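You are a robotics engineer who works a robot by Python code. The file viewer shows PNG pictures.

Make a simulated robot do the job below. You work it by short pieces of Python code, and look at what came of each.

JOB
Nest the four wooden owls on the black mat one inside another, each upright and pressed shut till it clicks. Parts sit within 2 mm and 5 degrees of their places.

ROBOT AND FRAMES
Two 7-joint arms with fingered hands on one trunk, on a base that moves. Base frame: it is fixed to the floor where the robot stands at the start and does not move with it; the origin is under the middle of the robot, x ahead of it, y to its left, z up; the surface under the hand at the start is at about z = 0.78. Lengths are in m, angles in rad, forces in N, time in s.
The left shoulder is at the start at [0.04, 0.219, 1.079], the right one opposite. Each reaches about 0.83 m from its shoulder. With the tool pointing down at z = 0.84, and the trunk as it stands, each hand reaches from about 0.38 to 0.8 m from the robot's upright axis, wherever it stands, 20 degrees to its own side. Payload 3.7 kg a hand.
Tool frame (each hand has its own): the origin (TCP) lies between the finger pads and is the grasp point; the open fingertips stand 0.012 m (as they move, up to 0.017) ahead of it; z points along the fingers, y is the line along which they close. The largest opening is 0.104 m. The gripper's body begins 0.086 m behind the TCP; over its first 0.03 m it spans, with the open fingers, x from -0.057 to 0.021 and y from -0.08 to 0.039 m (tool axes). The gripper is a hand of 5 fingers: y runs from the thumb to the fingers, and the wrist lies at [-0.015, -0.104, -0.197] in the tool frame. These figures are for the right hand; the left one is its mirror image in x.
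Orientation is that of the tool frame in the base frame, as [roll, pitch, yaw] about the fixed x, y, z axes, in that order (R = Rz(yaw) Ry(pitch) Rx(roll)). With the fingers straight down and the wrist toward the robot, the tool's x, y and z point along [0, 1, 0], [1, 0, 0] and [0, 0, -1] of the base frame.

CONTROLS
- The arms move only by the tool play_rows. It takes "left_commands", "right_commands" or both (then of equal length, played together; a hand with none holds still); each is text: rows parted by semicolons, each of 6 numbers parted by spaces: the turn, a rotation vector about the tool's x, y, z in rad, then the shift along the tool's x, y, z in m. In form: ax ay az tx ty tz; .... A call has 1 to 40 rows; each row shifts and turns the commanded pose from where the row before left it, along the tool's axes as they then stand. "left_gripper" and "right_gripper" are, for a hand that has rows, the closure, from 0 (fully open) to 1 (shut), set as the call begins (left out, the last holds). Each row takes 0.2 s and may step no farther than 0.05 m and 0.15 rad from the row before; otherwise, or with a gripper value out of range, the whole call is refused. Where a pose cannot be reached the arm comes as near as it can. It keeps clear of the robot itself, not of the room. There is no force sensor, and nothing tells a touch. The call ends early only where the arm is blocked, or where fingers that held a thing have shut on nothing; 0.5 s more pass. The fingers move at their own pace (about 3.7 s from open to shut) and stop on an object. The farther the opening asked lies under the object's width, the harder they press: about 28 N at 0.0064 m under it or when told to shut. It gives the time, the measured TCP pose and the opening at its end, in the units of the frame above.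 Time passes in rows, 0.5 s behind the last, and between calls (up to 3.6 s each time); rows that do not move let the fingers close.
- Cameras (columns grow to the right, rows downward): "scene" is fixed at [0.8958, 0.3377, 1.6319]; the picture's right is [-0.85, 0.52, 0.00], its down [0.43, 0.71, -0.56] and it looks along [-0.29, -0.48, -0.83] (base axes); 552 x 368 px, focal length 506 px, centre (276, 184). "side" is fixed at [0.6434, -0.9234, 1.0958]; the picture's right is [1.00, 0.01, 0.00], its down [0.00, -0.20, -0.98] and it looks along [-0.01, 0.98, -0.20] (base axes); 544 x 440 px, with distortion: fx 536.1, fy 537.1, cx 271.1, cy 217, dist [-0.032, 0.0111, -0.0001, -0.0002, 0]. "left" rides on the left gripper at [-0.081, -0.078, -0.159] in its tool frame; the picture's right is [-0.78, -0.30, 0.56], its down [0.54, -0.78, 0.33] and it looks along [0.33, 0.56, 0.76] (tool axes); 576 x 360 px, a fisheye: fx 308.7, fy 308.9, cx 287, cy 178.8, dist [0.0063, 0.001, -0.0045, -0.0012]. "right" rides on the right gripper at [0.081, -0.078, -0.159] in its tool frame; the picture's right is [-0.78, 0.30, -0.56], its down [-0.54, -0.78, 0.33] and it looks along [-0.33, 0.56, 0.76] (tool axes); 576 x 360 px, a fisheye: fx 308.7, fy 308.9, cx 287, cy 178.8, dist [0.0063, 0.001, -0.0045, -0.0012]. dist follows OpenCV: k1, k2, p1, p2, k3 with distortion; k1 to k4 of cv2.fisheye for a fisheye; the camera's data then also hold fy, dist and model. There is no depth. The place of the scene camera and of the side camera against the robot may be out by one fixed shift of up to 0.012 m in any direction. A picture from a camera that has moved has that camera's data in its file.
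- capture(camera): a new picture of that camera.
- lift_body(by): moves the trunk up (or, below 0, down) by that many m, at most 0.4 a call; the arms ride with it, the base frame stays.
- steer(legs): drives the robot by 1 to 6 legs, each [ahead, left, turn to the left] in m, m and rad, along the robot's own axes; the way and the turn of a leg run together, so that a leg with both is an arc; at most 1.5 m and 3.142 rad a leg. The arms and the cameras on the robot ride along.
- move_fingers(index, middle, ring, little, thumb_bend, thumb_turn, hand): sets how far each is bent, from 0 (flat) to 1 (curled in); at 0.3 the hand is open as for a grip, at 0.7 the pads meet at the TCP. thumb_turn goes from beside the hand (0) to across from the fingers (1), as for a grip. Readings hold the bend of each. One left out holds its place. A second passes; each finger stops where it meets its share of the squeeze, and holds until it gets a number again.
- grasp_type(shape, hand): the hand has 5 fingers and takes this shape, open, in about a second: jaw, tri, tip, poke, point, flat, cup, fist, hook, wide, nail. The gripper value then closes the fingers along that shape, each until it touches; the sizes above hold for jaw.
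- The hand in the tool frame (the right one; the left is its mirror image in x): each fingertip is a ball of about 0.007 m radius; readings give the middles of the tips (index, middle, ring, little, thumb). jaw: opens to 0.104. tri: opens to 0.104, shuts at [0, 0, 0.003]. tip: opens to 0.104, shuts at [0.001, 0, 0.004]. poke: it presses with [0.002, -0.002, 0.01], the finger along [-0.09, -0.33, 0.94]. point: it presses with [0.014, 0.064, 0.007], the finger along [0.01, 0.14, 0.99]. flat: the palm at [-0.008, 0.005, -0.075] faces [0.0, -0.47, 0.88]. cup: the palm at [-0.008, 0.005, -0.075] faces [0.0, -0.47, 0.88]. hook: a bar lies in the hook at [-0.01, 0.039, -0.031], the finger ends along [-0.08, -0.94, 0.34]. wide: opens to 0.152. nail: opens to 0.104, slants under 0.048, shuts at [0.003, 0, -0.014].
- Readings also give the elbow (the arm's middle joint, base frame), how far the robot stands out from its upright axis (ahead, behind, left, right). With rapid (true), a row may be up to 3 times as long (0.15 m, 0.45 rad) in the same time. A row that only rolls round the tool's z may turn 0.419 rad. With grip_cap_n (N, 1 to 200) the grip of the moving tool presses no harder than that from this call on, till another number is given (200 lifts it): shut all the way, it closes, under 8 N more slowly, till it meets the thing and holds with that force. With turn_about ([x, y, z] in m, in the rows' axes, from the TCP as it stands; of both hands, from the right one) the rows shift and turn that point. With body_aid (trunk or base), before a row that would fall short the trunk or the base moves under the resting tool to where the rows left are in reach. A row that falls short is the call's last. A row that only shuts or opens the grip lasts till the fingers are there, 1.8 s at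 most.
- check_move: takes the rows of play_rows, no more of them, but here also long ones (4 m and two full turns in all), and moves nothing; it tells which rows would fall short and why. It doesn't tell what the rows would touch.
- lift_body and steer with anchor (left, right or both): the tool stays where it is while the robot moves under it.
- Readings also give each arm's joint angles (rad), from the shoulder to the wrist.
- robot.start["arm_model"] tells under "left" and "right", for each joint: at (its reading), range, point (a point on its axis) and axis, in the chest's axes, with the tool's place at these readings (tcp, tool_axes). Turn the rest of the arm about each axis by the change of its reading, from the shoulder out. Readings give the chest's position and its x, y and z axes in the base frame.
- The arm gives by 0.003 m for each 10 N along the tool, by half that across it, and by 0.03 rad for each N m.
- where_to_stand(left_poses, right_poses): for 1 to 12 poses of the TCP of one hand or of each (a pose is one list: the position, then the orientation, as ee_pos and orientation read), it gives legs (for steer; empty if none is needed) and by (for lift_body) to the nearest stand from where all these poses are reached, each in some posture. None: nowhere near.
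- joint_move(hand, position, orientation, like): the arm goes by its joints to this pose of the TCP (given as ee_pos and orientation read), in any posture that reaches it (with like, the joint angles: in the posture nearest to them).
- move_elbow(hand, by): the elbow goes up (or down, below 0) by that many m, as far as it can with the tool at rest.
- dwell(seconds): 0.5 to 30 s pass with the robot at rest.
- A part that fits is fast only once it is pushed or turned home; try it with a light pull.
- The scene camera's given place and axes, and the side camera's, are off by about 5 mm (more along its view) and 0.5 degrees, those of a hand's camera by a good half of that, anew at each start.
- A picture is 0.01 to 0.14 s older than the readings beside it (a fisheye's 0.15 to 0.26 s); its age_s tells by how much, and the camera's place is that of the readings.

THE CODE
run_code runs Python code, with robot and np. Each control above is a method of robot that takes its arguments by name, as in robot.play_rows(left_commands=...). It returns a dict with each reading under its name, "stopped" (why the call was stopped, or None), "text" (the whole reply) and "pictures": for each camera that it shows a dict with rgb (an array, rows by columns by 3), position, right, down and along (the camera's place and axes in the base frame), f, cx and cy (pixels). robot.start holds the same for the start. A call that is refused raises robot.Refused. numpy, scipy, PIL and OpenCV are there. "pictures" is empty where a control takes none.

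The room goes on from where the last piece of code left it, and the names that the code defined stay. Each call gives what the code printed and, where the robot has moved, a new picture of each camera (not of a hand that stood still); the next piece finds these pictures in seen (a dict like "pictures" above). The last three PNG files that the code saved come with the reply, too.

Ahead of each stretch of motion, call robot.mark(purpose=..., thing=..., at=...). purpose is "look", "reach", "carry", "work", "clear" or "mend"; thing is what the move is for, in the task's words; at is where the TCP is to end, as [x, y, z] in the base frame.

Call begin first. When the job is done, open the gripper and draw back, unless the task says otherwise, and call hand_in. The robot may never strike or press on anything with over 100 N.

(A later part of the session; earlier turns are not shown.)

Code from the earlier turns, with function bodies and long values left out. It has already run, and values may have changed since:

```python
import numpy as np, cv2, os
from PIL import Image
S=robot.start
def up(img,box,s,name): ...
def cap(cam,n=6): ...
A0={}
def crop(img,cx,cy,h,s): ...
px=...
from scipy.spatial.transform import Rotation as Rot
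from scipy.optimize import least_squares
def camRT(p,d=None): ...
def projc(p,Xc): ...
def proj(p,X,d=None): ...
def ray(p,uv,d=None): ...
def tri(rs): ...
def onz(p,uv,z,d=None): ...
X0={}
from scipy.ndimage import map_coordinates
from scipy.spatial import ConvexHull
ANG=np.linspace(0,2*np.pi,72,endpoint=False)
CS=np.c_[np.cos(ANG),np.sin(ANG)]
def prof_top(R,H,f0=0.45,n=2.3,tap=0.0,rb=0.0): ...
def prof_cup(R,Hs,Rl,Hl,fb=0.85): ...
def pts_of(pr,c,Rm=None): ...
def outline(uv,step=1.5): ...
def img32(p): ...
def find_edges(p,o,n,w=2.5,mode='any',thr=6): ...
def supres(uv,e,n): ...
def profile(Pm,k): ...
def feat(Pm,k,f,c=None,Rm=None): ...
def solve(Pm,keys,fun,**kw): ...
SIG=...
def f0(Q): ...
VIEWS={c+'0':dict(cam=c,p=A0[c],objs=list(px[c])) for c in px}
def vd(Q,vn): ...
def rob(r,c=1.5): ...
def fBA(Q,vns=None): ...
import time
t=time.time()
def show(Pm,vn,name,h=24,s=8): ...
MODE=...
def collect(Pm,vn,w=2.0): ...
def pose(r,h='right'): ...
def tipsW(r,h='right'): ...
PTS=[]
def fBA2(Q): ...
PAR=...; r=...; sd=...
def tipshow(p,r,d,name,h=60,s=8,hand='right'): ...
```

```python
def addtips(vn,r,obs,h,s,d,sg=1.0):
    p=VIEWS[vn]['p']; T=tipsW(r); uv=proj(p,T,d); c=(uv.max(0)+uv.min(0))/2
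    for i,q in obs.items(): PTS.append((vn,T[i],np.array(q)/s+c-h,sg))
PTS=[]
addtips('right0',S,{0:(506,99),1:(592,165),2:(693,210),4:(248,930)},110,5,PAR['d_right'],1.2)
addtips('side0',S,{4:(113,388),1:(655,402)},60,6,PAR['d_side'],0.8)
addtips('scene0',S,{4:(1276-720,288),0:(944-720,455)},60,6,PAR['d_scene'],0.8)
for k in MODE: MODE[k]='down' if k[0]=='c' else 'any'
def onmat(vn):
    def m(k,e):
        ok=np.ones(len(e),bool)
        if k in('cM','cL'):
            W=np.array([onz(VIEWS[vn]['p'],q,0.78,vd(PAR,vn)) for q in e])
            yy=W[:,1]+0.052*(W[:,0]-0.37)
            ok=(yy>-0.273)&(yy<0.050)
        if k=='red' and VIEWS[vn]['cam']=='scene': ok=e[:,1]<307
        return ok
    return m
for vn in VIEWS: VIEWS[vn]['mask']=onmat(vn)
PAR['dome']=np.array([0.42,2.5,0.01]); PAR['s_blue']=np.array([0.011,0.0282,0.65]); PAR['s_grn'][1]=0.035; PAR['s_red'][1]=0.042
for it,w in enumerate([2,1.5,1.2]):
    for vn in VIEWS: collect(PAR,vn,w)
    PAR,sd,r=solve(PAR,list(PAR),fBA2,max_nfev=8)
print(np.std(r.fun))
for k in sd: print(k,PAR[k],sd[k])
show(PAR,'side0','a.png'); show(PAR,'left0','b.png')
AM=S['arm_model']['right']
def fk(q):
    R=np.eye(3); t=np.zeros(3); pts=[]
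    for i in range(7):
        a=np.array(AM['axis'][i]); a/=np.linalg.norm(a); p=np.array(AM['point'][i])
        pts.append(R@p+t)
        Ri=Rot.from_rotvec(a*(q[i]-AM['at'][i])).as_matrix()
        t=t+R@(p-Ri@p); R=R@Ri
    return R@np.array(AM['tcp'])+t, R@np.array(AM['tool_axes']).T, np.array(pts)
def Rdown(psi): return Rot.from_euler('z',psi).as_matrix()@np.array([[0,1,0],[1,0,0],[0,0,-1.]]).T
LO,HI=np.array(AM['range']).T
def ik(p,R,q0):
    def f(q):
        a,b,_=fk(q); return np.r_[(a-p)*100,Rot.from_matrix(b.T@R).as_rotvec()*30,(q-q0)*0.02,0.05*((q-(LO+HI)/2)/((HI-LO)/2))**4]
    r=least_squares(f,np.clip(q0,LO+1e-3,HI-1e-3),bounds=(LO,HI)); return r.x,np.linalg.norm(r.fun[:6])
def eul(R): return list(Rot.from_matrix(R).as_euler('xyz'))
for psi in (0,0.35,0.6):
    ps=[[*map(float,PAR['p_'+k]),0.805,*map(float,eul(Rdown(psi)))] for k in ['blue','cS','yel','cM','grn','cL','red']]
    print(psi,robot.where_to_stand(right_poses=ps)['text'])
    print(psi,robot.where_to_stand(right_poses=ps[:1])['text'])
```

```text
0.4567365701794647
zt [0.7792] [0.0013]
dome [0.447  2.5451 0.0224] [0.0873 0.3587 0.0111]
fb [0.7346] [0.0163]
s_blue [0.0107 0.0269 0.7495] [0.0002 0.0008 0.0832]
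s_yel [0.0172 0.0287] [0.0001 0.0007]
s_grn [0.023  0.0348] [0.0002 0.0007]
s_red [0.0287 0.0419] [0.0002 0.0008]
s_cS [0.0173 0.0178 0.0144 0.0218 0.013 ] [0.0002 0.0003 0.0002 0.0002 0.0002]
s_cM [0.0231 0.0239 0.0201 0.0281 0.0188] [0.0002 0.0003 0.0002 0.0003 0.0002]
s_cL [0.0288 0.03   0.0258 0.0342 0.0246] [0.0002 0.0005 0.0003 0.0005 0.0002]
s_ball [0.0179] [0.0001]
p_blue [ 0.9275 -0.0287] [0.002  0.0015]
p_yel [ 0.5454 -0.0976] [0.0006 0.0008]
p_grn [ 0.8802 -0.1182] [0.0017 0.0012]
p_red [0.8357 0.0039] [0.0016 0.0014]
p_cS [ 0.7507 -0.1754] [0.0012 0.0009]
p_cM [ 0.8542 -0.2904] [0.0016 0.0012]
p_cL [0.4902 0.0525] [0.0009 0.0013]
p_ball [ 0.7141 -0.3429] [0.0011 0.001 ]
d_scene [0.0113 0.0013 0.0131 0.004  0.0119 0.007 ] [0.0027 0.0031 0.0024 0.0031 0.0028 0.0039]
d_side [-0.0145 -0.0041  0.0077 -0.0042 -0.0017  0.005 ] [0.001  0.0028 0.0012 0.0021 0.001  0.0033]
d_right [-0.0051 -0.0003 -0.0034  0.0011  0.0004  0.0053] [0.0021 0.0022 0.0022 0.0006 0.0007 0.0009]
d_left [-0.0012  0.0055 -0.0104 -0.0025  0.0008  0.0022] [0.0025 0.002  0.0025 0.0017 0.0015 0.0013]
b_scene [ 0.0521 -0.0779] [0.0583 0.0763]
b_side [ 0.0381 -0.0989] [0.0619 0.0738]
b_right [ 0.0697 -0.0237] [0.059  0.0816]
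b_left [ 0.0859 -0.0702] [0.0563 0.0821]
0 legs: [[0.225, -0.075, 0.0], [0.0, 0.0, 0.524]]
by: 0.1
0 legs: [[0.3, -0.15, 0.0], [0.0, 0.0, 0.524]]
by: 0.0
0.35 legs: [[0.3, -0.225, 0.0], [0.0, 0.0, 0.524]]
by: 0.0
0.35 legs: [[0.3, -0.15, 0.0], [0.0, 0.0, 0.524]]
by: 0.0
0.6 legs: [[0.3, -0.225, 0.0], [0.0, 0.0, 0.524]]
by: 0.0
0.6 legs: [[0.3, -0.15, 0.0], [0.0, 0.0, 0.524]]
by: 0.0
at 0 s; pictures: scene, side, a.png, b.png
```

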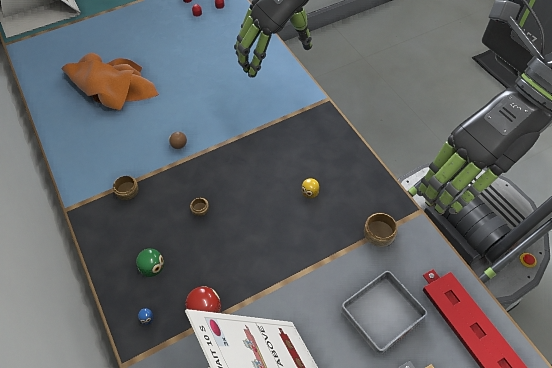

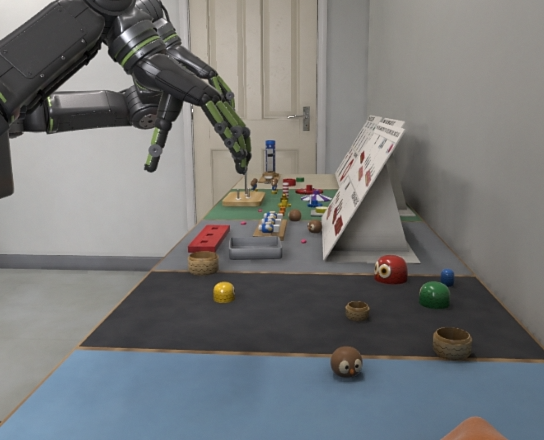

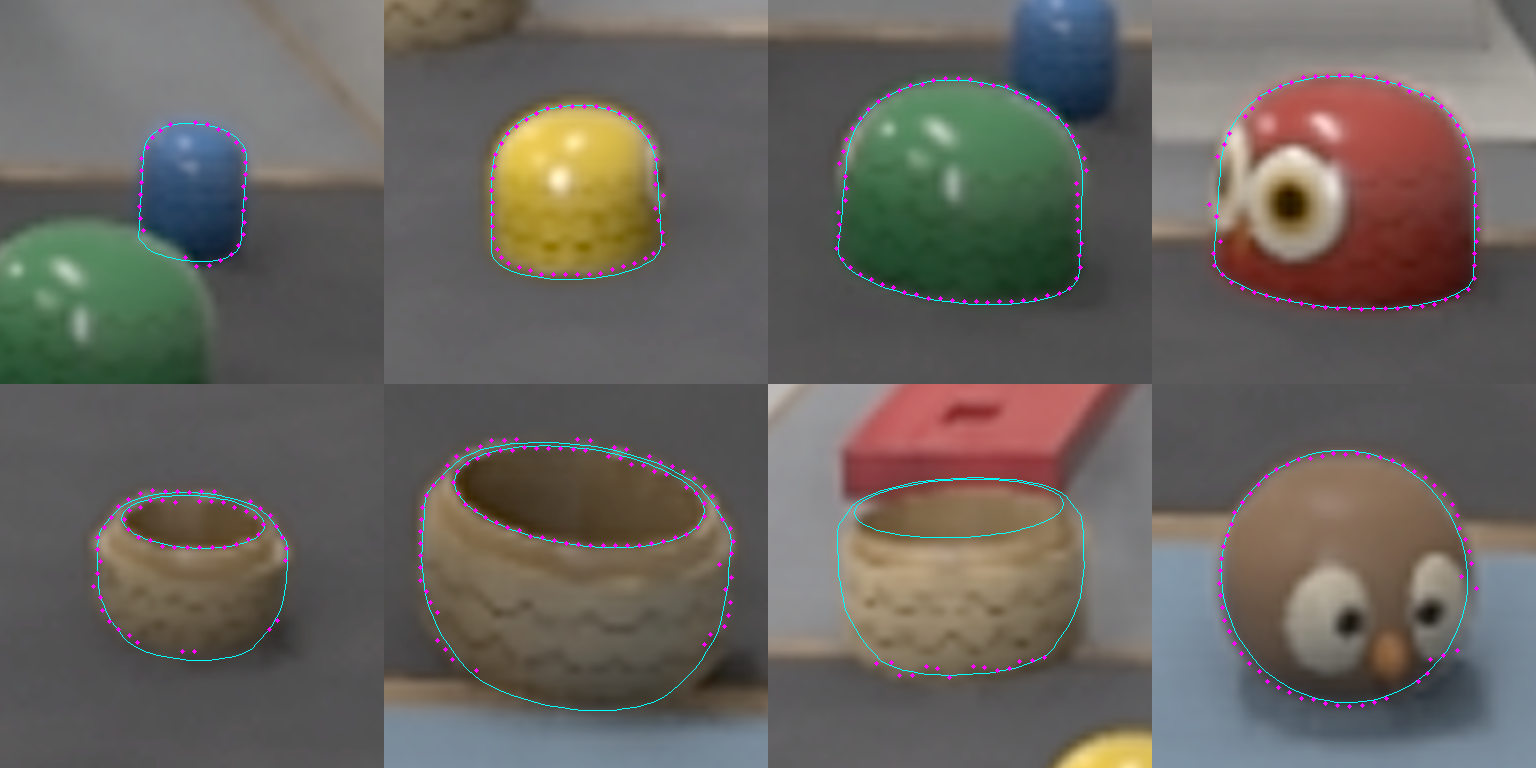

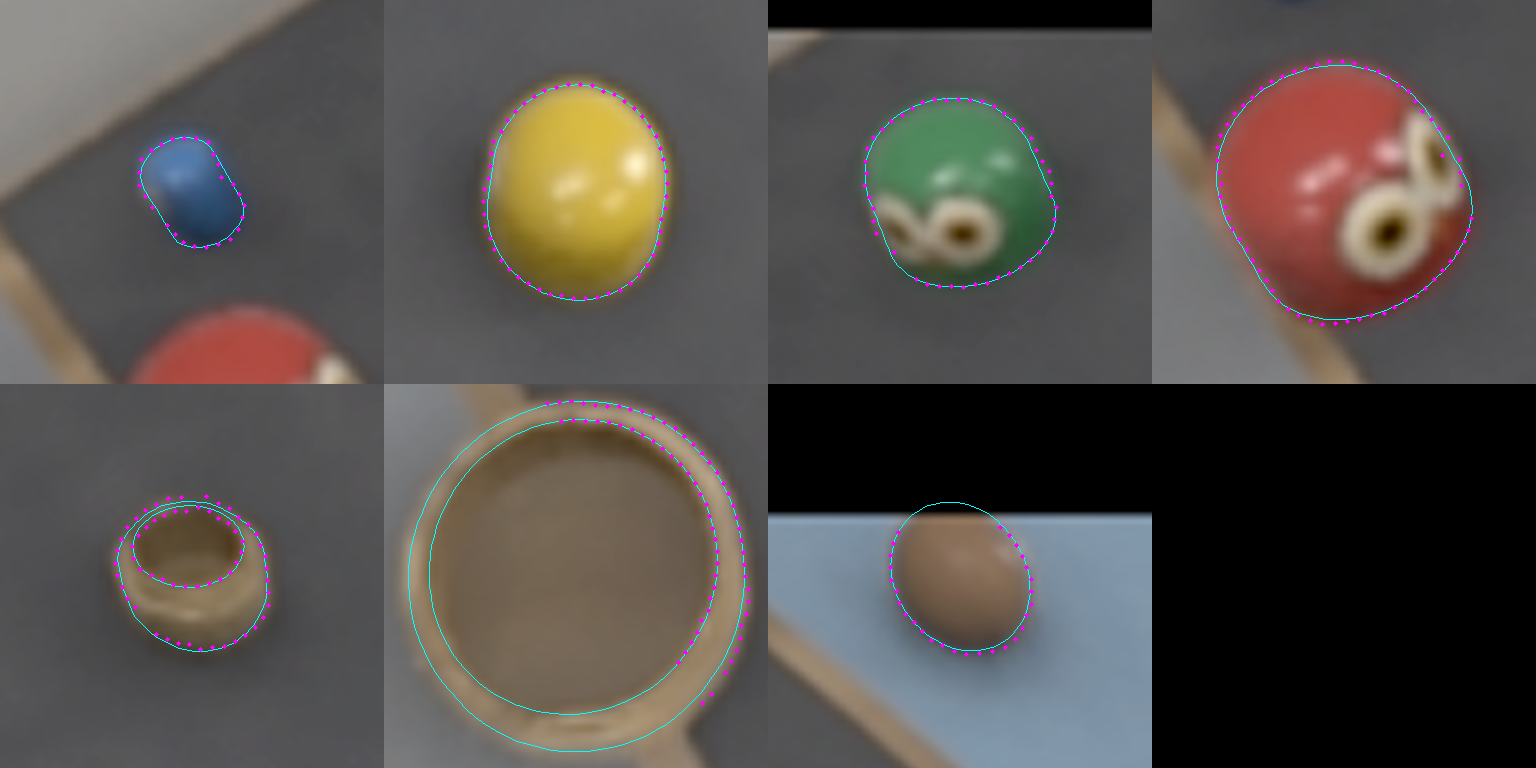

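```python
D=lambda c:PAR['d_'+c]
print('sign top',tri([ray(A0['scene'],(185.3,309.3),D('scene')),ray(A0['side'],(405,129),D('side'))]))
print('sign bottom',tri([ray(A0['right'],(67.8,34),D('right')),ray(A0['side'],(324,260),D('side')),ray(A0['left'],(350,135.5),D('left'))]))
for uv in [(63,208),(120,367),(331,97),(423,208)]: print(onz(A0['scene'],uv,0.779,D('scene')))
def toChest(p,R,st):
    Rz=Rot.from_euler('z',-st[2]).as_matrix()
    return Rz@(p-np.array([st[0],st[1],1.078+st[3]])),Rz@R
q0=np.array(AM['at'])
for st in [(0.13,0.0,0.5,0.0),(0.13,0.0,0.5,0.08),(0.15,-0.05,0.55,0.05),(0.17,0.0,0.4,0.05)]:
    print(st)
    for k,pss in [('blue',[15,30]),('cS',[15,45]),('yel',[30,60]),('cM',[0,30]),('grn',[30]),('cL',[45,70,90]),('red',[35])]:
        for ps in pss:
            p,R=toChest(np.r_[PAR['p_'+k],0.81],Rdown(np.radians(ps)),st)
            q,e=ik(p,R,q0); pts=fk(q)[2]
            print('  ',k,ps,np.round(q,2),'err %.3f'%e,'marg %.2f'%np.min(np.minimum(q-LO,HI-q)),'elbow',np.round(pts[3],2))
```

```text
sign top (array([0.8735, 0.1009, 1.0394]), [np.float64(0.000714564731817991), np.float64(0.0007145647318184743)])
sign bottom (array([0.7244, 0.1076, 0.7813]), [np.float64(0.0014504514036935098), np.float64(0.0009838652781581883), np.float64(0.0012263518617984812)])
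[ 0.976  -0.3224  0.779 ]
[0.9973 0.022  0.779 ]
[ 0.3585 -0.2847  0.779 ]
[0.381 0.054 0.779]
(0.13, 0.0, 0.5, 0.0)
   blue 15 [ 1.37  0.7  -1.41  0.81 -1.97  0.89 -2.7 ] err 0.000 marg 0.30 elbow [ 0.29 -0.41 -0.05]
   blue 30 [ 1.5   0.75 -1.73  0.84 -1.57  0.73 -3.  ] err 1.338 marg 0.00 elbow [ 0.28 -0.42 -0.02]
   cS 15 [ 0.96  1.48 -1.16  1.87 -2.14  0.91 -2.32] err 0.000 marg 0.64 elbow [ 0.08 -0.53 -0.02]
   cS 45 [ 2.25  1.44 -2.57  1.79 -1.69  0.6  -3.  ] err 2.456 marg 0.00 elbow [ 0.09 -0.53  0.02]
   yel 30 [ 1.96  1.58 -2.32  2.51 -2.44  1.03 -1.99] err 1.750 marg 0.00 elbow [ 0.05 -0.54 -0.01]
   yel 60 [ 0.73  1.7  -1.11  2.43 -2.05  0.64 -2.74] err 0.000 marg 0.08 elbow [ 0.03 -0.54  0.02]
   cM 0 [ 1.05  1.38 -1.17  1.33 -1.98  0.87 -2.56] err 0.000 marg 0.44 elbow [ 0.11 -0.53 -0.03]
   cM 30 [ 2.17  1.37 -2.57  1.41 -1.58  0.52 -3.  ] err 5.307 marg 0.00 elbow [ 0.11 -0.53  0.03]
   grn 30 [ 1.56  1.06 -1.81  1.17 -1.57  0.69 -3.  ] err 0.457 marg 0.00 elbow [ 0.21 -0.49 -0.01]
   cL 45 [ 1.46  0.92 -1.81  2.51 -2.52  1.32 -1.68] err 0.256 marg 0.00 elbow [ 0.24 -0.46 -0.03]
   cL 70 [ 1.07  1.07 -1.35  2.45 -2.29  1.1  -2.43] err 0.000 marg 0.07 elbow [ 0.19 -0.49 -0.08]
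   cL 90 [ 1.34  1.11 -1.61  2.34 -1.95  0.83 -2.91] err 0.000 marg 0.09 elbow [ 0.19 -0.49 -0.04]
   red 35 [ 1.33  0.91 -1.41  1.32 -1.93  0.88 -2.76] err 0.000 marg 0.24 elbow [ 0.24 -0.46 -0.05]
(0.13, 0.0, 0.5, 0.08)
   blue 15 [ 1.25  0.61 -1.42  0.64 -1.93  0.73 -2.75] err 0.000 marg 0.25 elbow [ 0.3  -0.38 -0.08]
   blue 30 [ 1.36  0.69 -1.75  0.75 -1.57  0.57 -3.  ] err 1.978 marg 0.00 elbow [ 0.29 -0.41 -0.06]
   cS 15 [ 0.8   1.4  -1.2   1.77 -2.33  0.75 -2.19] err 0.000 marg 0.53 elbow [ 0.1  -0.53 -0.05]
   cS 45 [ 1.95  1.33 -2.57  1.67 -1.67  0.3  -3.  ] err 1.657 marg 0.00 elbow [ 0.12 -0.52  0.02]
   yel 30 [ 0.42  1.46 -1.12  2.45 -2.86  0.98 -1.79] err 0.000 marg 0.00 elbow [ 0.07 -0.53 -0.04]
   yel 60 [ 0.7   1.57 -1.35  2.31 -2.43  0.52 -2.55] err 0.000 marg 0.20 elbow [ 0.05 -0.54 -0.01]
   cM 0 [ 0.94  1.3  -1.26  1.23 -2.01  0.67 -2.5 ] err 0.000 marg 0.51 elbow [ 0.12 -0.52 -0.05]
   cM 30 [ 1.72  1.32 -2.33  1.31 -1.57  0.32 -3.  ] err 5.091 marg 0.00 elbow [ 0.13 -0.52  0.  ]
   grn 30 [ 1.39  1.   -1.82  1.08 -1.57  0.52 -3.  ] err 0.777 marg 0.00 elbow [ 0.22 -0.47 -0.04]
   cL 45 [ 0.81  0.92 -1.43  2.39 -2.82  1.33 -1.92] err 0.000 marg 0.04 elbow [ 0.19 -0.46 -0.14]
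   cL 70 [ 0.84  1.03 -1.39  2.32 -2.55  0.96 -2.44] err 0.000 marg 0.19 elbow [ 0.17 -0.48 -0.12]
   cL 90 [ 1.31  1.04 -1.87  2.22 -2.22  0.62 -2.81] err 0.000 marg 0.19 elbow [ 0.21 -0.48 -0.05]
   red 35 [ 1.23  0.85 -1.52  1.21 -1.95  0.69 -2.74] err 0.000 marg 0.26 elbow [ 0.25 -0.44 -0.07]
(0.15, -0.05, 0.55, 0.05)
   blue 15 [ 1.29  0.7  -1.44  0.9  -2.09  0.84 -2.49] err 0.000 marg 0.52 elbow [ 0.28 -0.41 -0.07]
   blue 30 [ 1.28  0.71 -1.41  0.83 -1.83  0.76 -2.95] err 0.000 marg 0.05 elbow [ 0.28 -0.41 -0.07]
   cS 15 [ 0.82  1.43 -1.17  1.94 -2.38  0.91 -2.05] err 0.000 marg 0.48 elbow [ 0.09 -0.53 -0.04]
   cS 45 [ 0.96  1.47 -1.31  1.8  -1.82  0.6  -2.97] err 0.000 marg 0.03 elbow [ 0.08 -0.53 -0.02]
   yel 30 [ 1.57  1.3  -2.22  2.51 -2.81  1.14 -1.52] err 1.402 marg 0.00 elbow [ 0.14 -0.52 -0.01]
   yel 60 [ 0.71  1.52 -1.28  2.46 -2.51  0.73 -2.37] err 0.000 marg 0.06 elbow [ 0.07 -0.53 -0.02]
   cM 0 [ 0.9   1.41 -1.19  1.48 -2.15  0.8  -2.26] err 0.000 marg 0.71 elbow [ 0.1  -0.53 -0.04]
   cM 30 [ 1.95  1.4  -2.45  1.43 -1.57  0.43 -3.  ] err 2.453 marg 0.00 elbow [ 0.1  -0.53  0.01]
   grn 30 [ 1.19  1.07 -1.4   1.26 -1.89  0.74 -2.82] err 0.000 marg 0.18 elbow [ 0.2  -0.49 -0.06]
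   cL 45 [ 1.1   0.76 -1.64  2.41 -2.72  1.48 -1.68] err 0.000 marg 0.10 elbow [ 0.25 -0.42 -0.11]
   cL 70 [ 0.94  0.9  -1.4   2.37 -2.55  1.15 -2.29] err 0.000 marg 0.15 elbow [ 0.21 -0.45 -0.12]
   cL 90 [ 1.23  0.95 -1.67  2.28 -2.26  0.82 -2.66] err 0.000 marg 0.24 elbow [ 0.23 -0.47 -0.07]
   red 35 [ 1.25  0.88 -1.46  1.35 -2.09  0.82 -2.56] err 0.000 marg 0.44 elbow [ 0.25 -0.45 -0.07]
(0.17, 0.0, 0.4, 0.05)
   blue 15 [ 1.31  0.61 -1.47  0.9  -2.06  0.83 -2.55] err 0.000 marg 0.45 elbow [ 0.3  -0.39 -0.07]
   blue 30 [ 1.42  0.62 -1.74  0.83 -1.57  0.65 -3.  ] err 0.115 marg 0.00 elbow [ 0.3  -0.39 -0.04]
   cS 15 [ 0.87  1.35 -1.18  1.91 -2.33  0.89 -2.2 ] err 0.000 marg 0.53 elbow [ 0.11 -0.52 -0.05]
   cS 45 [ 2.04  1.27 -2.57  1.77 -1.65  0.37 -3.  ] err 0.622 marg 0.00 elbow [ 0.14 -0.52  0.03]
   yel 30 [ 1.54  1.34 -2.19  2.51 -2.81  1.03 -1.68] err 1.410 marg 0.00 elbow [ 0.13 -0.52 -0.01]
   yel 60 [ 0.78  1.51 -1.33  2.44 -2.37  0.68 -2.59] err 0.000 marg 0.07 elbow [ 0.07 -0.53 -0.02]
   cM 0 [ 1.    1.29 -1.24  1.41 -2.11  0.8  -2.42] err 0.000 marg 0.58 elbow [ 0.13 -0.52 -0.05]
   cM 30 [ 1.85  1.27 -2.38  1.42 -1.57  0.39 -3.  ] err 3.838 marg 0.00 elbow [ 0.14 -0.52  0.02]
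   grn 30 [ 1.23  0.97 -1.44  1.23 -1.83  0.74 -2.94] err 0.000 marg 0.06 elbow [ 0.22 -0.47 -0.06]
   cL 45 [ 1.03  0.76 -1.61  2.47 -2.76  1.46 -1.8 ] err 0.000 marg 0.04 elbow [ 0.25 -0.42 -0.13]
   cL 70 [ 0.95  0.89 -1.45  2.41 -2.53  1.11 -2.38] err 0.000 marg 0.10 elbow [ 0.21 -0.45 -0.12]
   cL 90 [ 1.31  0.92 -1.78  2.32 -2.22  0.77 -2.74] err 0.000 marg 0.19 elbow [ 0.24 -0.46 -0.06]
   red 35 [ 1.28  0.8  -1.51  1.37 -2.04  0.8  -2.63] err 0.000 marg 0.37 elbow [ 0.26 -0.43 -0.06]
at 0 s; pictures: none, as the robot has not moved
```

```python
def rows_from(p0,R0,poses):
    out=[]
    for p,R in poses:
        out.append(np.r_[Rot.from_matrix(R0.T@R).as_rotvec(),R0.T@(p-p0)]); p0,R0=p,R
    return out
def txt(rows): return '; '.join(' '.join('%.6f'%v for v in r) for r in rows)
def emu(st,seq):
    p0,R0=pose(S); ps=[]
    for k,z,psi in seq:
        p,R=toChest(np.r_[PAR['p_'+k],z],Rdown(np.radians(psi)),st); ps.append((p+np.array([0,0,1.078]),R))
    return robot.check_move(right_commands=txt(rows_from(p0,R0,ps)))['text']
def seqf(L):
    s=[]
    for k,z,psi in L: s+=[(k,z+0.05,psi),(k,z,psi),(k,z+0.05,psi)]
    return s
L=[('blue',0.80,10),('cS',0.805,15),('yel',0.797,45),('cS',0.81,15),('cM',0.815,-5),('grn',0.80,12),('cM',0.82,-5),('cL',0.825,68),('red',0.80,28),('cL',0.825,68)]
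for st in [(0.16,0.0,0.4,0.0),(0.16,0.0,0.4,0.06),(0.18,0.03,0.3,0.06),(0.14,0.0,0.5,0.06),(0.08,0,0.9,0.06),(0.16,0.05,0.4,0.1),(0.15,0.03,0.4,0.0)]:
    try: print(st,emu(st,seqf(L)))
    except robot.Refused as e: print(st,'ref',e)
```

```text
(0.16, 0.0, 0.4, 0.0) right hand would fall short: row 7, 8, 9 (row 7: joint 4 at its end (1 is at the shoulder); short by 0.038 m and 0.087 rad; another posture of the arm reaches the last pose; with body_aid the robot looks for a place from which the rows are in reach)
right fingertips at the last pose, as now bent (base frame): [[0.361, -0.034, 0.873], [0.374, -0.045, 0.872], [0.386, -0.057, 0.876], [0.395, -0.07, 0.895], [0.282, -0.121, 0.874]]
(0.16, 0.0, 0.4, 0.06) right hand would fall short: row 7, 9 (row 7: joint 4 at its end (1 is at the shoulder); short by 0.012 m and 0.017 rad; another posture of the arm reaches the last pose; with body_aid the robot looks for a place from which the rows are in reach)
right fingertips at the last pose, as now bent (base frame): [[0.361, -0.034, 0.813], [0.374, -0.045, 0.812], [0.386, -0.057, 0.816], [0.395, -0.069, 0.835], [0.283, -0.121, 0.814]]
(0.18, 0.03, 0.3, 0.06) right hand would fall short: row 7, 9, 22 (row 7: joint 4 at its end (1 is at the shoulder); short by 0.012 m and 0.017 rad; the last pose is in reach with the trunk moved by 0.05 m; with body_aid the robot looks for a place from which the rows are in reach)
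right fingertips at the last pose, as now bent (base frame): [[0.335, -0.021, 0.813], [0.348, -0.031, 0.812], [0.362, -0.041, 0.816], [0.372, -0.052, 0.835], [0.265, -0.115, 0.813]]
(0.14, 0.0, 0.5, 0.06) right hand would fall short: row 7, 9 (row 7: joint 4 at its end (1 is at the shoulder); short by 0.008 m and 0.017 rad; another posture of the arm reaches the last pose; with body_aid the robot looks for a place from which the rows are in reach)
right fingertips at the last pose, as now bent (base frame): [[0.373, -0.08, 0.813], [0.385, -0.092, 0.812], [0.396, -0.105, 0.816], [0.404, -0.118, 0.835], [0.287, -0.159, 0.814]]
(0.08, 0, 0.9, 0.06) right hand would fall short: row 22, 24, 28, 30 (row 22: joint 4 at its end (1 is at the shoulder); short by 0.059 m and 0.14 rad; the last pose is in reach with the trunk moved by 0.05 m; with body_aid the robot looks for a place from which the rows are in reach)
right fingertips at the last pose, as now bent (base frame): [[0.35, -0.266, 0.813], [0.356, -0.282, 0.812], [0.36, -0.298, 0.816], [0.363, -0.313, 0.835], [0.239, -0.305, 0.813]]
(0.16, 0.05, 0.4, 0.1) right hand would fall short: row 22 (row 22: joint 4 at its end (1 is at the shoulder); short by 0.01 m and 0.017 rad; another posture of the arm reaches the last pose; with body_aid the robot looks for a place from which the rows are in reach)
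right fingertips at the last pose, as now bent (base frame): [[0.342, -0.08, 0.773], [0.354, -0.091, 0.772], [0.367, -0.103, 0.776], [0.376, -0.116, 0.795], [0.263, -0.167, 0.774]]
(0.15, 0.03, 0.4, 0.0) right hand would fall short: row 7, 9, 22, 23, 24, 28, 30 (row 7: joint 4 at its end (1 is at the shoulder); short by 0.021 m and 0.052 rad; the last pose is in reach with the trunk moved by -0.1 m; with body_aid the robot looks for a place from which the rows are in reach)
right fingertips at the last pose, as now bent (base frame): [[0.358, -0.066, 0.873], [0.371, -0.077, 0.872], [0.383, -0.089, 0.876], [0.392, -0.101, 0.895], [0.28, -0.153, 0.874]]
at 0 s; pictures: scene, side
```

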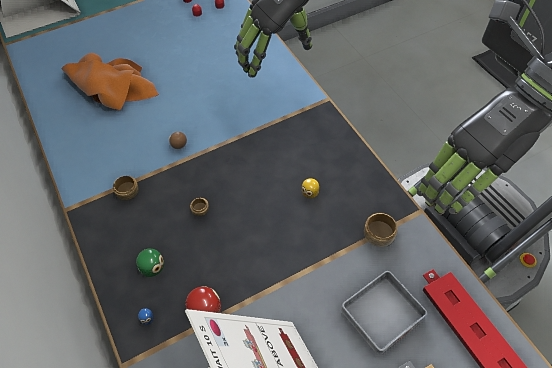

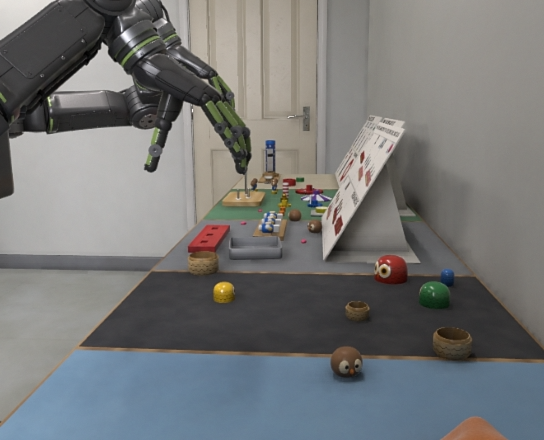

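```python
L=[('blue',0.80,10),('cS',0.805,20),('yel',0.797,60),('cS',0.81,20),('cM',0.815,-5),('grn',0.80,10),('cM',0.82,-5),('cL',0.825,78),('red',0.80,28),('cL',0.825,78)]
for st in [(0.14,0.0,0.4,0.06),(0.14,0.0,0.4,0.0),(0.13,0.0,0.4,0.0),(0.12,0.0,0.4,0.0),(0.11,0.0,0.4,0.0),(0.12,0.0,0.4,0.06),(0.16,0.0,0.4,0.06),(0.14,0.02,0.4,0.06),(0.14,-0.02,0.4,0.06),(0.14,0.0,0.4,0.09),(0.12,0.0,0.5,0.06),(0.10,0.0,0.5,0.06),(0.09,-0.02,0.65,0.06)]:
    try: print(st,emu(st,seqf(L)).split('\n')[0][:150])
    except robot.Refused as e: print(st,'ref',e)
up(A0['left']['rgb'],(250,240,576,360),4,'a.png'); up(A0['scene']['rgb'],(330,0,552,368),3,'b.png')
```

```text
(0.14, 0.0, 0.4, 0.06) every row is in reach
(0.14, 0.0, 0.4, 0.0) every row is in reach
(0.13, 0.0, 0.4, 0.0) every row is in reach
(0.12, 0.0, 0.4, 0.0) every row is in reach
(0.11, 0.0, 0.4, 0.0) every row is in reach
(0.12, 0.0, 0.4, 0.06) right hand would fall short: row 2 (row 2: the arm is stretched; short by 0.007 m and 0.0 rad; another posture of the arm reaches the last pose; with 
(0.16, 0.0, 0.4, 0.06) every row is in reach
(0.14, 0.02, 0.4, 0.06) every row is in reach
(0.14, -0.02, 0.4, 0.06) every row is in reach
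(0.14, 0.0, 0.4, 0.09) every row is in reach
(0.12, 0.0, 0.5, 0.06) every row is in reach
(0.1, 0.0, 0.5, 0.06) every row is in reach
(0.09, -0.02, 0.65, 0.06) every row is in reach
at 0 s; pictures: scene, side, a.png, b.png
```

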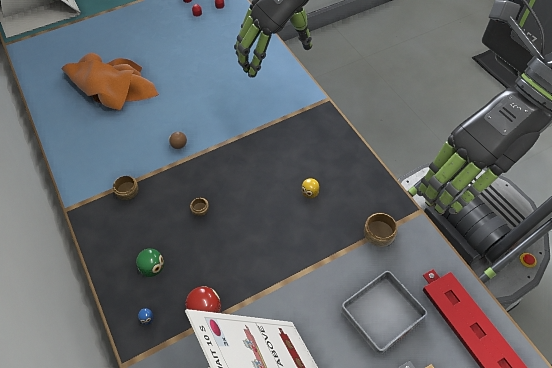

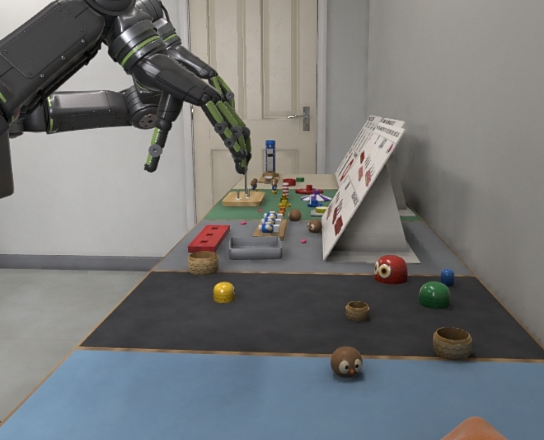

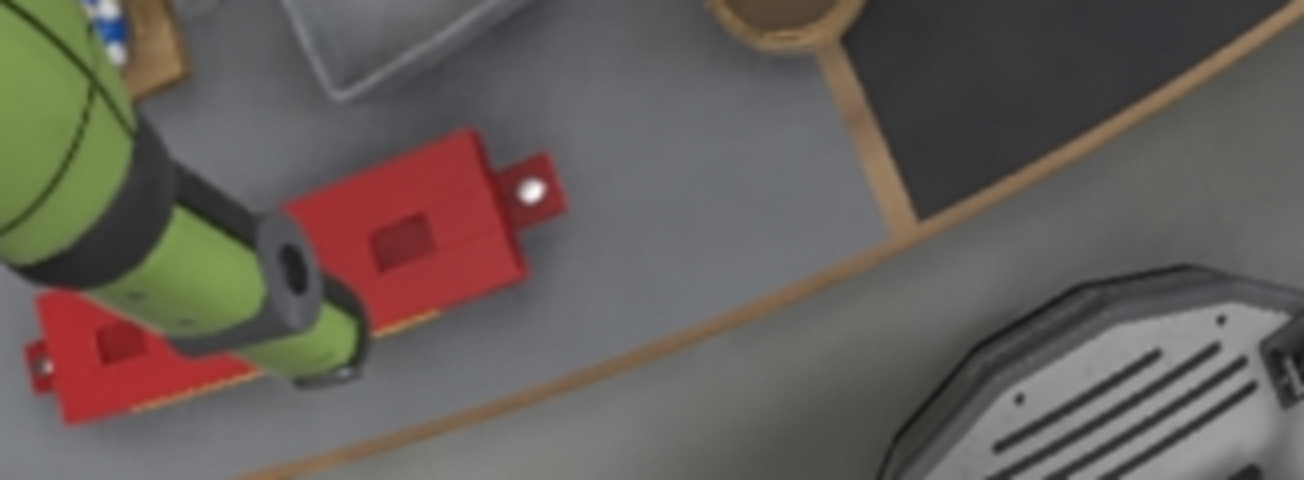

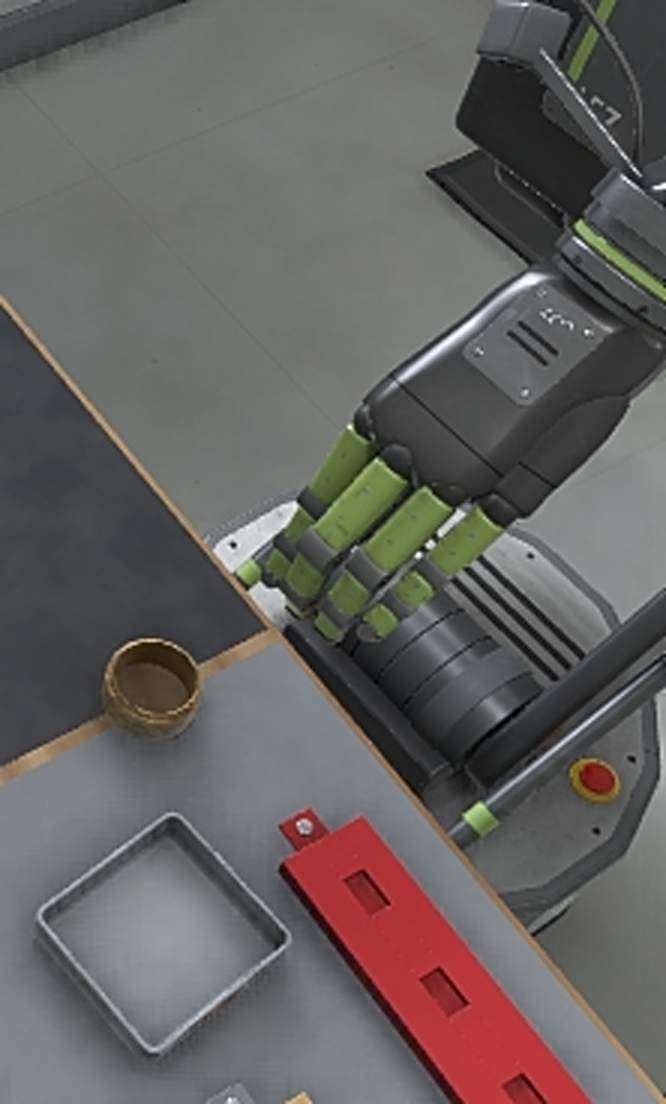

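```python
th=0.503
M=np.array([[np.sin(th),np.cos(th)-1],[1-np.cos(th),np.sin(th)]])/th
al=np.linalg.solve(M,[0.123,-0.004]); print(al)
print(emu((0.12,0,0.5,0),seqf(L)).split('\n')[0])
robot.mark(purpose='reach',thing='smallest (blue) owl',at=[0.698,0.048,1.015])
r=robot.steer(legs=[[float(al[0]),float(al[1]),th]]); print(r['text'])
r=robot.grasp_type(shape='tri',hand='right'); print(r['text'])
```

```text
[ 0.1194 -0.0348]
every row is in reach
time_s: 2.2
left_ee_pos: [0.4745, 0.3476, 1.0683]
left_orientation: [-3.138, 0.0, 2.073]
left_width: 0.104
left_shape: jaw
left_bend: [0.3, 0.3, 0.3, 0.3, 0.3, 0.97]
left_fingertips: [[-0.0054, 0.0571, 0.0031], [0.011, 0.0593, 0.004], [0.028, 0.0603, -0.0005], [0.043, 0.0573, -0.0193], [-0.0003, -0.0599, 0.0014]]
left_joint angles: [1.573, 0.585, -0.904, 1.901, 1.126, -1.965, 1.045]
left_elbow: [0.2123, 0.4799, 1.0928]
right_ee_pos: [0.7011, 0.047, 1.0147]
right_orientation: [-3.138, 0.001, 2.074]
right_width: 0.1037
right_shape: jaw
right_bend: [0.3, 0.3, 0.3, 0.3, 0.3, 0.97]
right_fingertips: [[0.0057, 0.0574, 0.0029], [-0.0116, 0.0583, 0.0047], [-0.0284, 0.0589, -0.0004], [-0.0433, 0.0574, -0.0188], [0.0001, -0.0589, 0.0021]]
right_joint angles: [1.356, 0.78, -0.805, 1.81, -2.114, 1.765, -2.398]
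right_elbow: [0.5713, -0.2495, 1.0425]
trunk travel left (down, up): [-0.316, 0.155]
robot x, y, heading: [0.1233, -0.0052, 0.503]
stands out: [0.608, 0.39, 0.456, 0.512]
chest position: [0.1244, -0.005, 1.079]
chest axes: [[0.8759, 0.4824, -0.0026], [-0.4824, 0.8759, 0.0005], [0.0025, 0.0008, 1.0]]
time_s: 3.1
left_ee_pos: [0.4746, 0.3469, 1.0683]
left_orientation: [-3.14, 0.0, 2.073]
left_width: 0.104
left_shape: jaw
left_bend: [0.3, 0.3, 0.3, 0.3, 0.3, 0.97]
left_fingertips: [[-0.0054, 0.0571, 0.0031], [0.011, 0.0593, 0.004], [0.028, 0.0603, -0.0005], [0.043, 0.0573, -0.0193], [-0.0003, -0.0599, 0.0014]]
left_joint angles: [1.573, 0.585, -0.902, 1.902, 1.126, -1.965, 1.045]
left_elbow: [0.2123, 0.4799, 1.0928]
right_ee_pos: [0.6991, 0.0456, 1.0157]
right_orientation: [-3.14, 0.001, 2.072]
right_width: 0.1021
right_shape: tri
right_bend: [0.31, 0.3, 0.94, 0.93, 0.3, 0.97]
right_fingertips: [[0.0074, 0.0584, 0.0034], [-0.0082, 0.0588, 0.0045], [-0.0249, -0.0072, -0.0532], [-0.0372, -0.0104, -0.0553], [0.0001, -0.0589, 0.0021]]
right_joint angles: [1.354, 0.782, -0.803, 1.812, -2.114, 1.766, -2.398]
right_elbow: [0.5713, -0.2495, 1.0425]
trunk travel left (down, up): [-0.316, 0.155]
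robot x, y, heading: [0.1234, -0.0052, 0.503]
stands out: [0.607, 0.391, 0.456, 0.512]
chest position: [0.124, -0.0052, 1.079]
chest axes: [[0.8759, 0.4824, -0.0021], [-0.4824, 0.8759, 0.0004], [0.002, 0.0006, 1.0]]
at 3 s; pictures: scene, right, left, side
```

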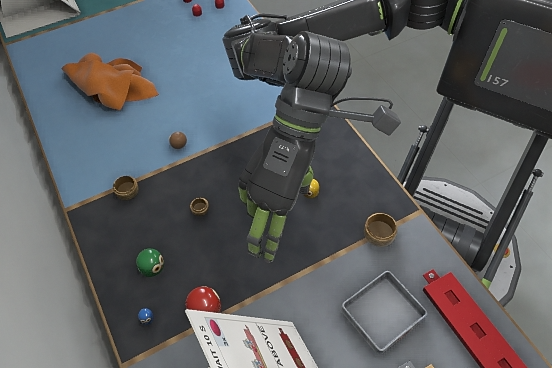

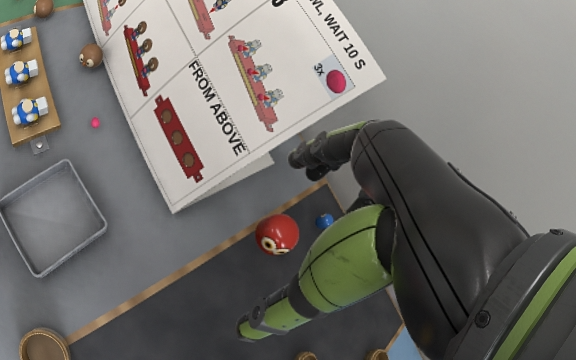

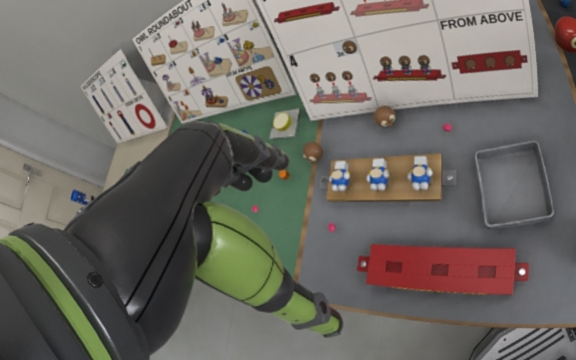

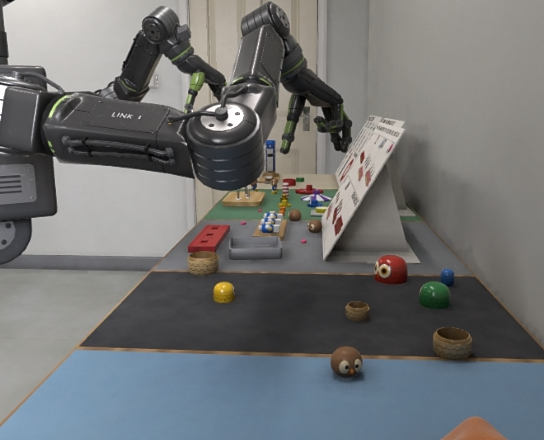

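```python
from scipy.interpolate import BSpline
from scipy.spatial.transform import Slerp
LAST=r
def addview(name,cam,objs,n=4,mask=None):
    p,_=cap(cam,n); VIEWS[name]=dict(cam=cam,p=p,objs=objs,r=LAST)
    if mask: VIEWS[name]['mask']=mask
    if cam in('right','left'): PAR['e_'+name]=np.zeros(6)
    return p
addview('right1','right',['red','blue'])
collect(PAR,'right1',2.5); show(PAR,'right1','a.png',28,6)
def bez(W,n,ease=True):
    W=np.array(W,float); k=min(3,len(W)-1); m=len(W)
    kn=np.r_[[0]*k,np.linspace(0,1,m-k+1),[1]*k]; C=BSpline(kn,W,k)(np.linspace(0,1,400))
    s=np.r_[0,np.cumsum(np.linalg.norm(np.diff(C,axis=0),axis=1))]
    u=np.arange(1,n+1)/n
    if ease: u=0.25*u+0.75*(0.5-0.5*np.cos(np.pi*u))
    return np.stack([np.interp(u*s[-1],s,C[:,i]) for i in range(3)],1),u
CMD=list(pose(r))
LOG=[]
def plan(W,R1,n,ease=True):
    ps,u=bez([CMD[0]]+list(W),n,ease)
    if R1 is None: R1=CMD[1]
    sl=Slerp([0,1],Rot.from_matrix([CMD[1],R1]))
    poses=[(p,sl(min(x,1)).as_matrix()) for p,x in zip(ps,u)]
    return poses
def rep(r):
    p,R=pose(r)
    print('t',r['time_s'],'stopped',r['stopped'],'pos',p,'err mm',np.round((p-CMD[0])*1000,1),'rot err',np.round(Rot.from_matrix(R@CMD[1].T).as_rotvec(),4),'w',r['right_width'])
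    print('  tips',[r['right_fingertips'][i] for i in(0,1,4)],'q',r['right_joint angles'],'chest',r['chest position'],'elbow',r['right_elbow'])
def play(poses,g=None,capn=None,check=True):
    global LAST
    t=txt(rows_from(CMD[0],CMD[1],poses))
    if check:
        c=robot.check_move(right_commands=t)['text']
        if not c.startswith('every row'): print('NOT PLAYED',c); return None
    kw={}
    if g is not None: kw['right_gripper']=float(g)
    if capn is not None: kw['grip_cap_n']=capn
    r=robot.play_rows(right_commands=t,**kw); CMD[0],CMD[1]=poses[-1]; LAST=r; LOG.append((CMD[0].copy(),CMD[1].copy(),r)); rep(r); return r
def go(W,R1,n,g=None,capn=None,ease=True): return play(plan(W,R1,n,ease),g,capn)
def gw(w): return 1-w/0.104
def mark(pu,th,at): robot.mark(purpose=pu,thing=th,at=[float(x) for x in at])
Rb=Rdown(np.radians(16))
tb=np.r_[PAR['p_blue'],0.80]
print(robot.check_move(right_commands=txt(rows_from(*CMD,[(tb+[0.005,0,0.04],Rb),(tb+[0.005,0,-0.005],Rb)])))['text'])
uv=proj(VIEWS['right1']['p'],feat(PAR,'blue','sil'),vd(PAR,'right1')); cc=(uv.max(0)+uv.min(0))/2; print(cc)
if np.linalg.norm(cc-[324.5,221.5])<4:
    mark('reach','smallest (blue) owl',tb)
    r=go([[0.78,-0.03,0.96],[0.915,-0.032,0.90],tb+[-0.003,0,0.035]],Rb,12,g=gw(0.040))
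```

```text
every row is in reach
right fingertips at the last pose, as now bent (base frame): [[0.986, -0.003, 0.792], [0.992, -0.019, 0.791], [0.933, -0.053, 0.848], [0.933, -0.066, 0.851], [0.876, -0.044, 0.793]]
[320.7634 223.8213]
at 3 s; pictures: scene, side, a.png
```

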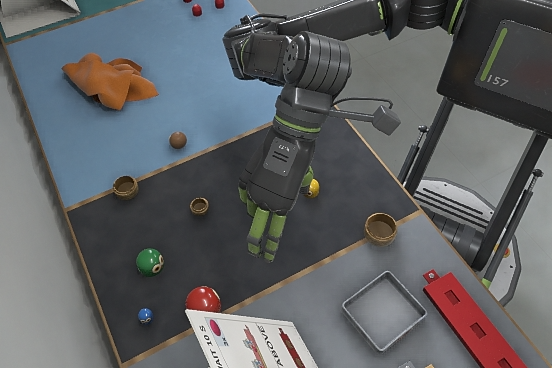

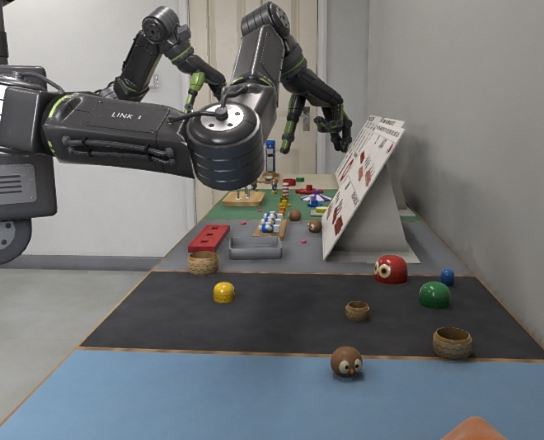

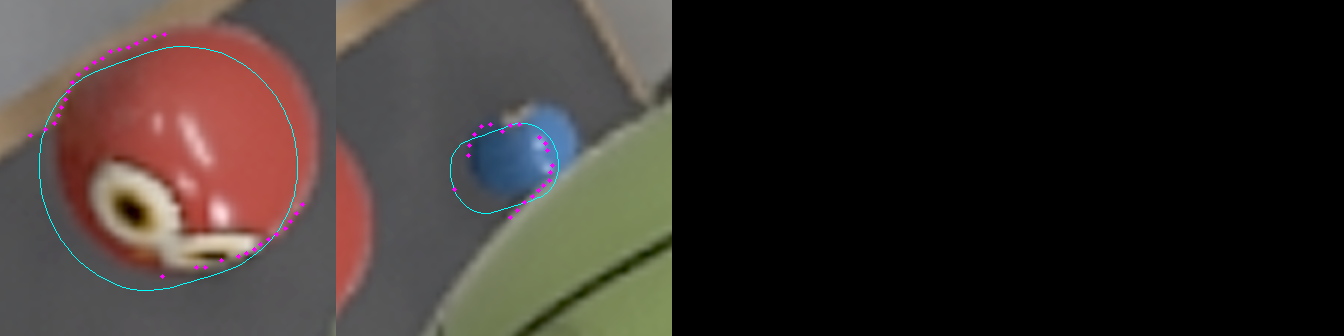

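```python
addview('scene1','scene',[]); addview('side1','side',[]); addview('left1','left',[])
for v in ['scene1','side1','left1']: VIEWS[v]['obs']=[]
Image.fromarray(np.hstack([tipshow(VIEWS['side1']['p'],LAST,PAR['d_side'],None,50,7),tipshow(VIEWS['scene1']['p'],LAST,PAR['d_scene'],None,50,7)])).save('b.png')
p=VIEWS['right1']['p']
print(p['position'],p['right'],p['down'],p['along'])
pp,RR=pose(LAST); Rc,tc=camRT(p); print(RR.T@(tc-pp),RR.T@Rc)
pp,RR=pose(S); Rc,tc=camRT(A0['right']); print(RR.T@(tc-pp),RR.T@Rc)
def overlay(vn,name,s=2.5,objs=None,extra=None):
    p=VIEWS[vn]['p']; im=cv2.warpAffine(p['rgb'],np.array([[s,0,0],[0,s,0.]]),(int(p['rgb'].shape[1]*s),int(p['rgb'].shape[0]*s)),flags=cv2.INTER_CUBIC)
    im=np.ascontiguousarray((255*(im/255.)**0.7).astype(np.uint8))
    for k in objs or ['blue','yel','grn','red','cS','cM','cL','ball']:
        o,n=outline(proj(p,feat(PAR,k,'sil'),vd(PAR,vn)),0.5); cv2.polylines(im,[np.round(o*s).astype(np.int32)],True,(0,255,255),1)
    for X in (extra or []):
        q=proj(p,np.array(X),vd(PAR,vn))[0]; cv2.circle(im,(int(q[0]*s),int(q[1]*s)),4,(255,0,0),1)
    Image.fromarray(im).save(name)
ex=[[0.8735,0.1009,1.0394],[0.7244,0.1076,0.7813],onz(A0['left'],(383.3,287.7),0.787,D('left')),onz(A0['left'],(286,197.3),0.782,D('left'))]
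overlay('right1','a.png',extra=ex); overlay('left1','c.png',objs=['red'],extra=ex)
```

```text
[0.5934 0.0799 1.1752] [ 0.6363 -0.5346  0.5562] [-0.4217 -0.8447 -0.3295] [ 0.646  -0.0248 -0.7629]
[ 0.0807 -0.0765 -0.1595] [[-0.7751 -0.5379 -0.3314]
 [ 0.3003 -0.7752  0.5558]
 [-0.5559  0.3313  0.7624]]
[ 0.0818 -0.0792 -0.1589] [[-0.7769 -0.5335 -0.3343]
 [ 0.2945 -0.7773  0.556 ]
 [-0.5565  0.3335  0.761 ]]
at 3 s; pictures: b.png, a.png, c.png
```

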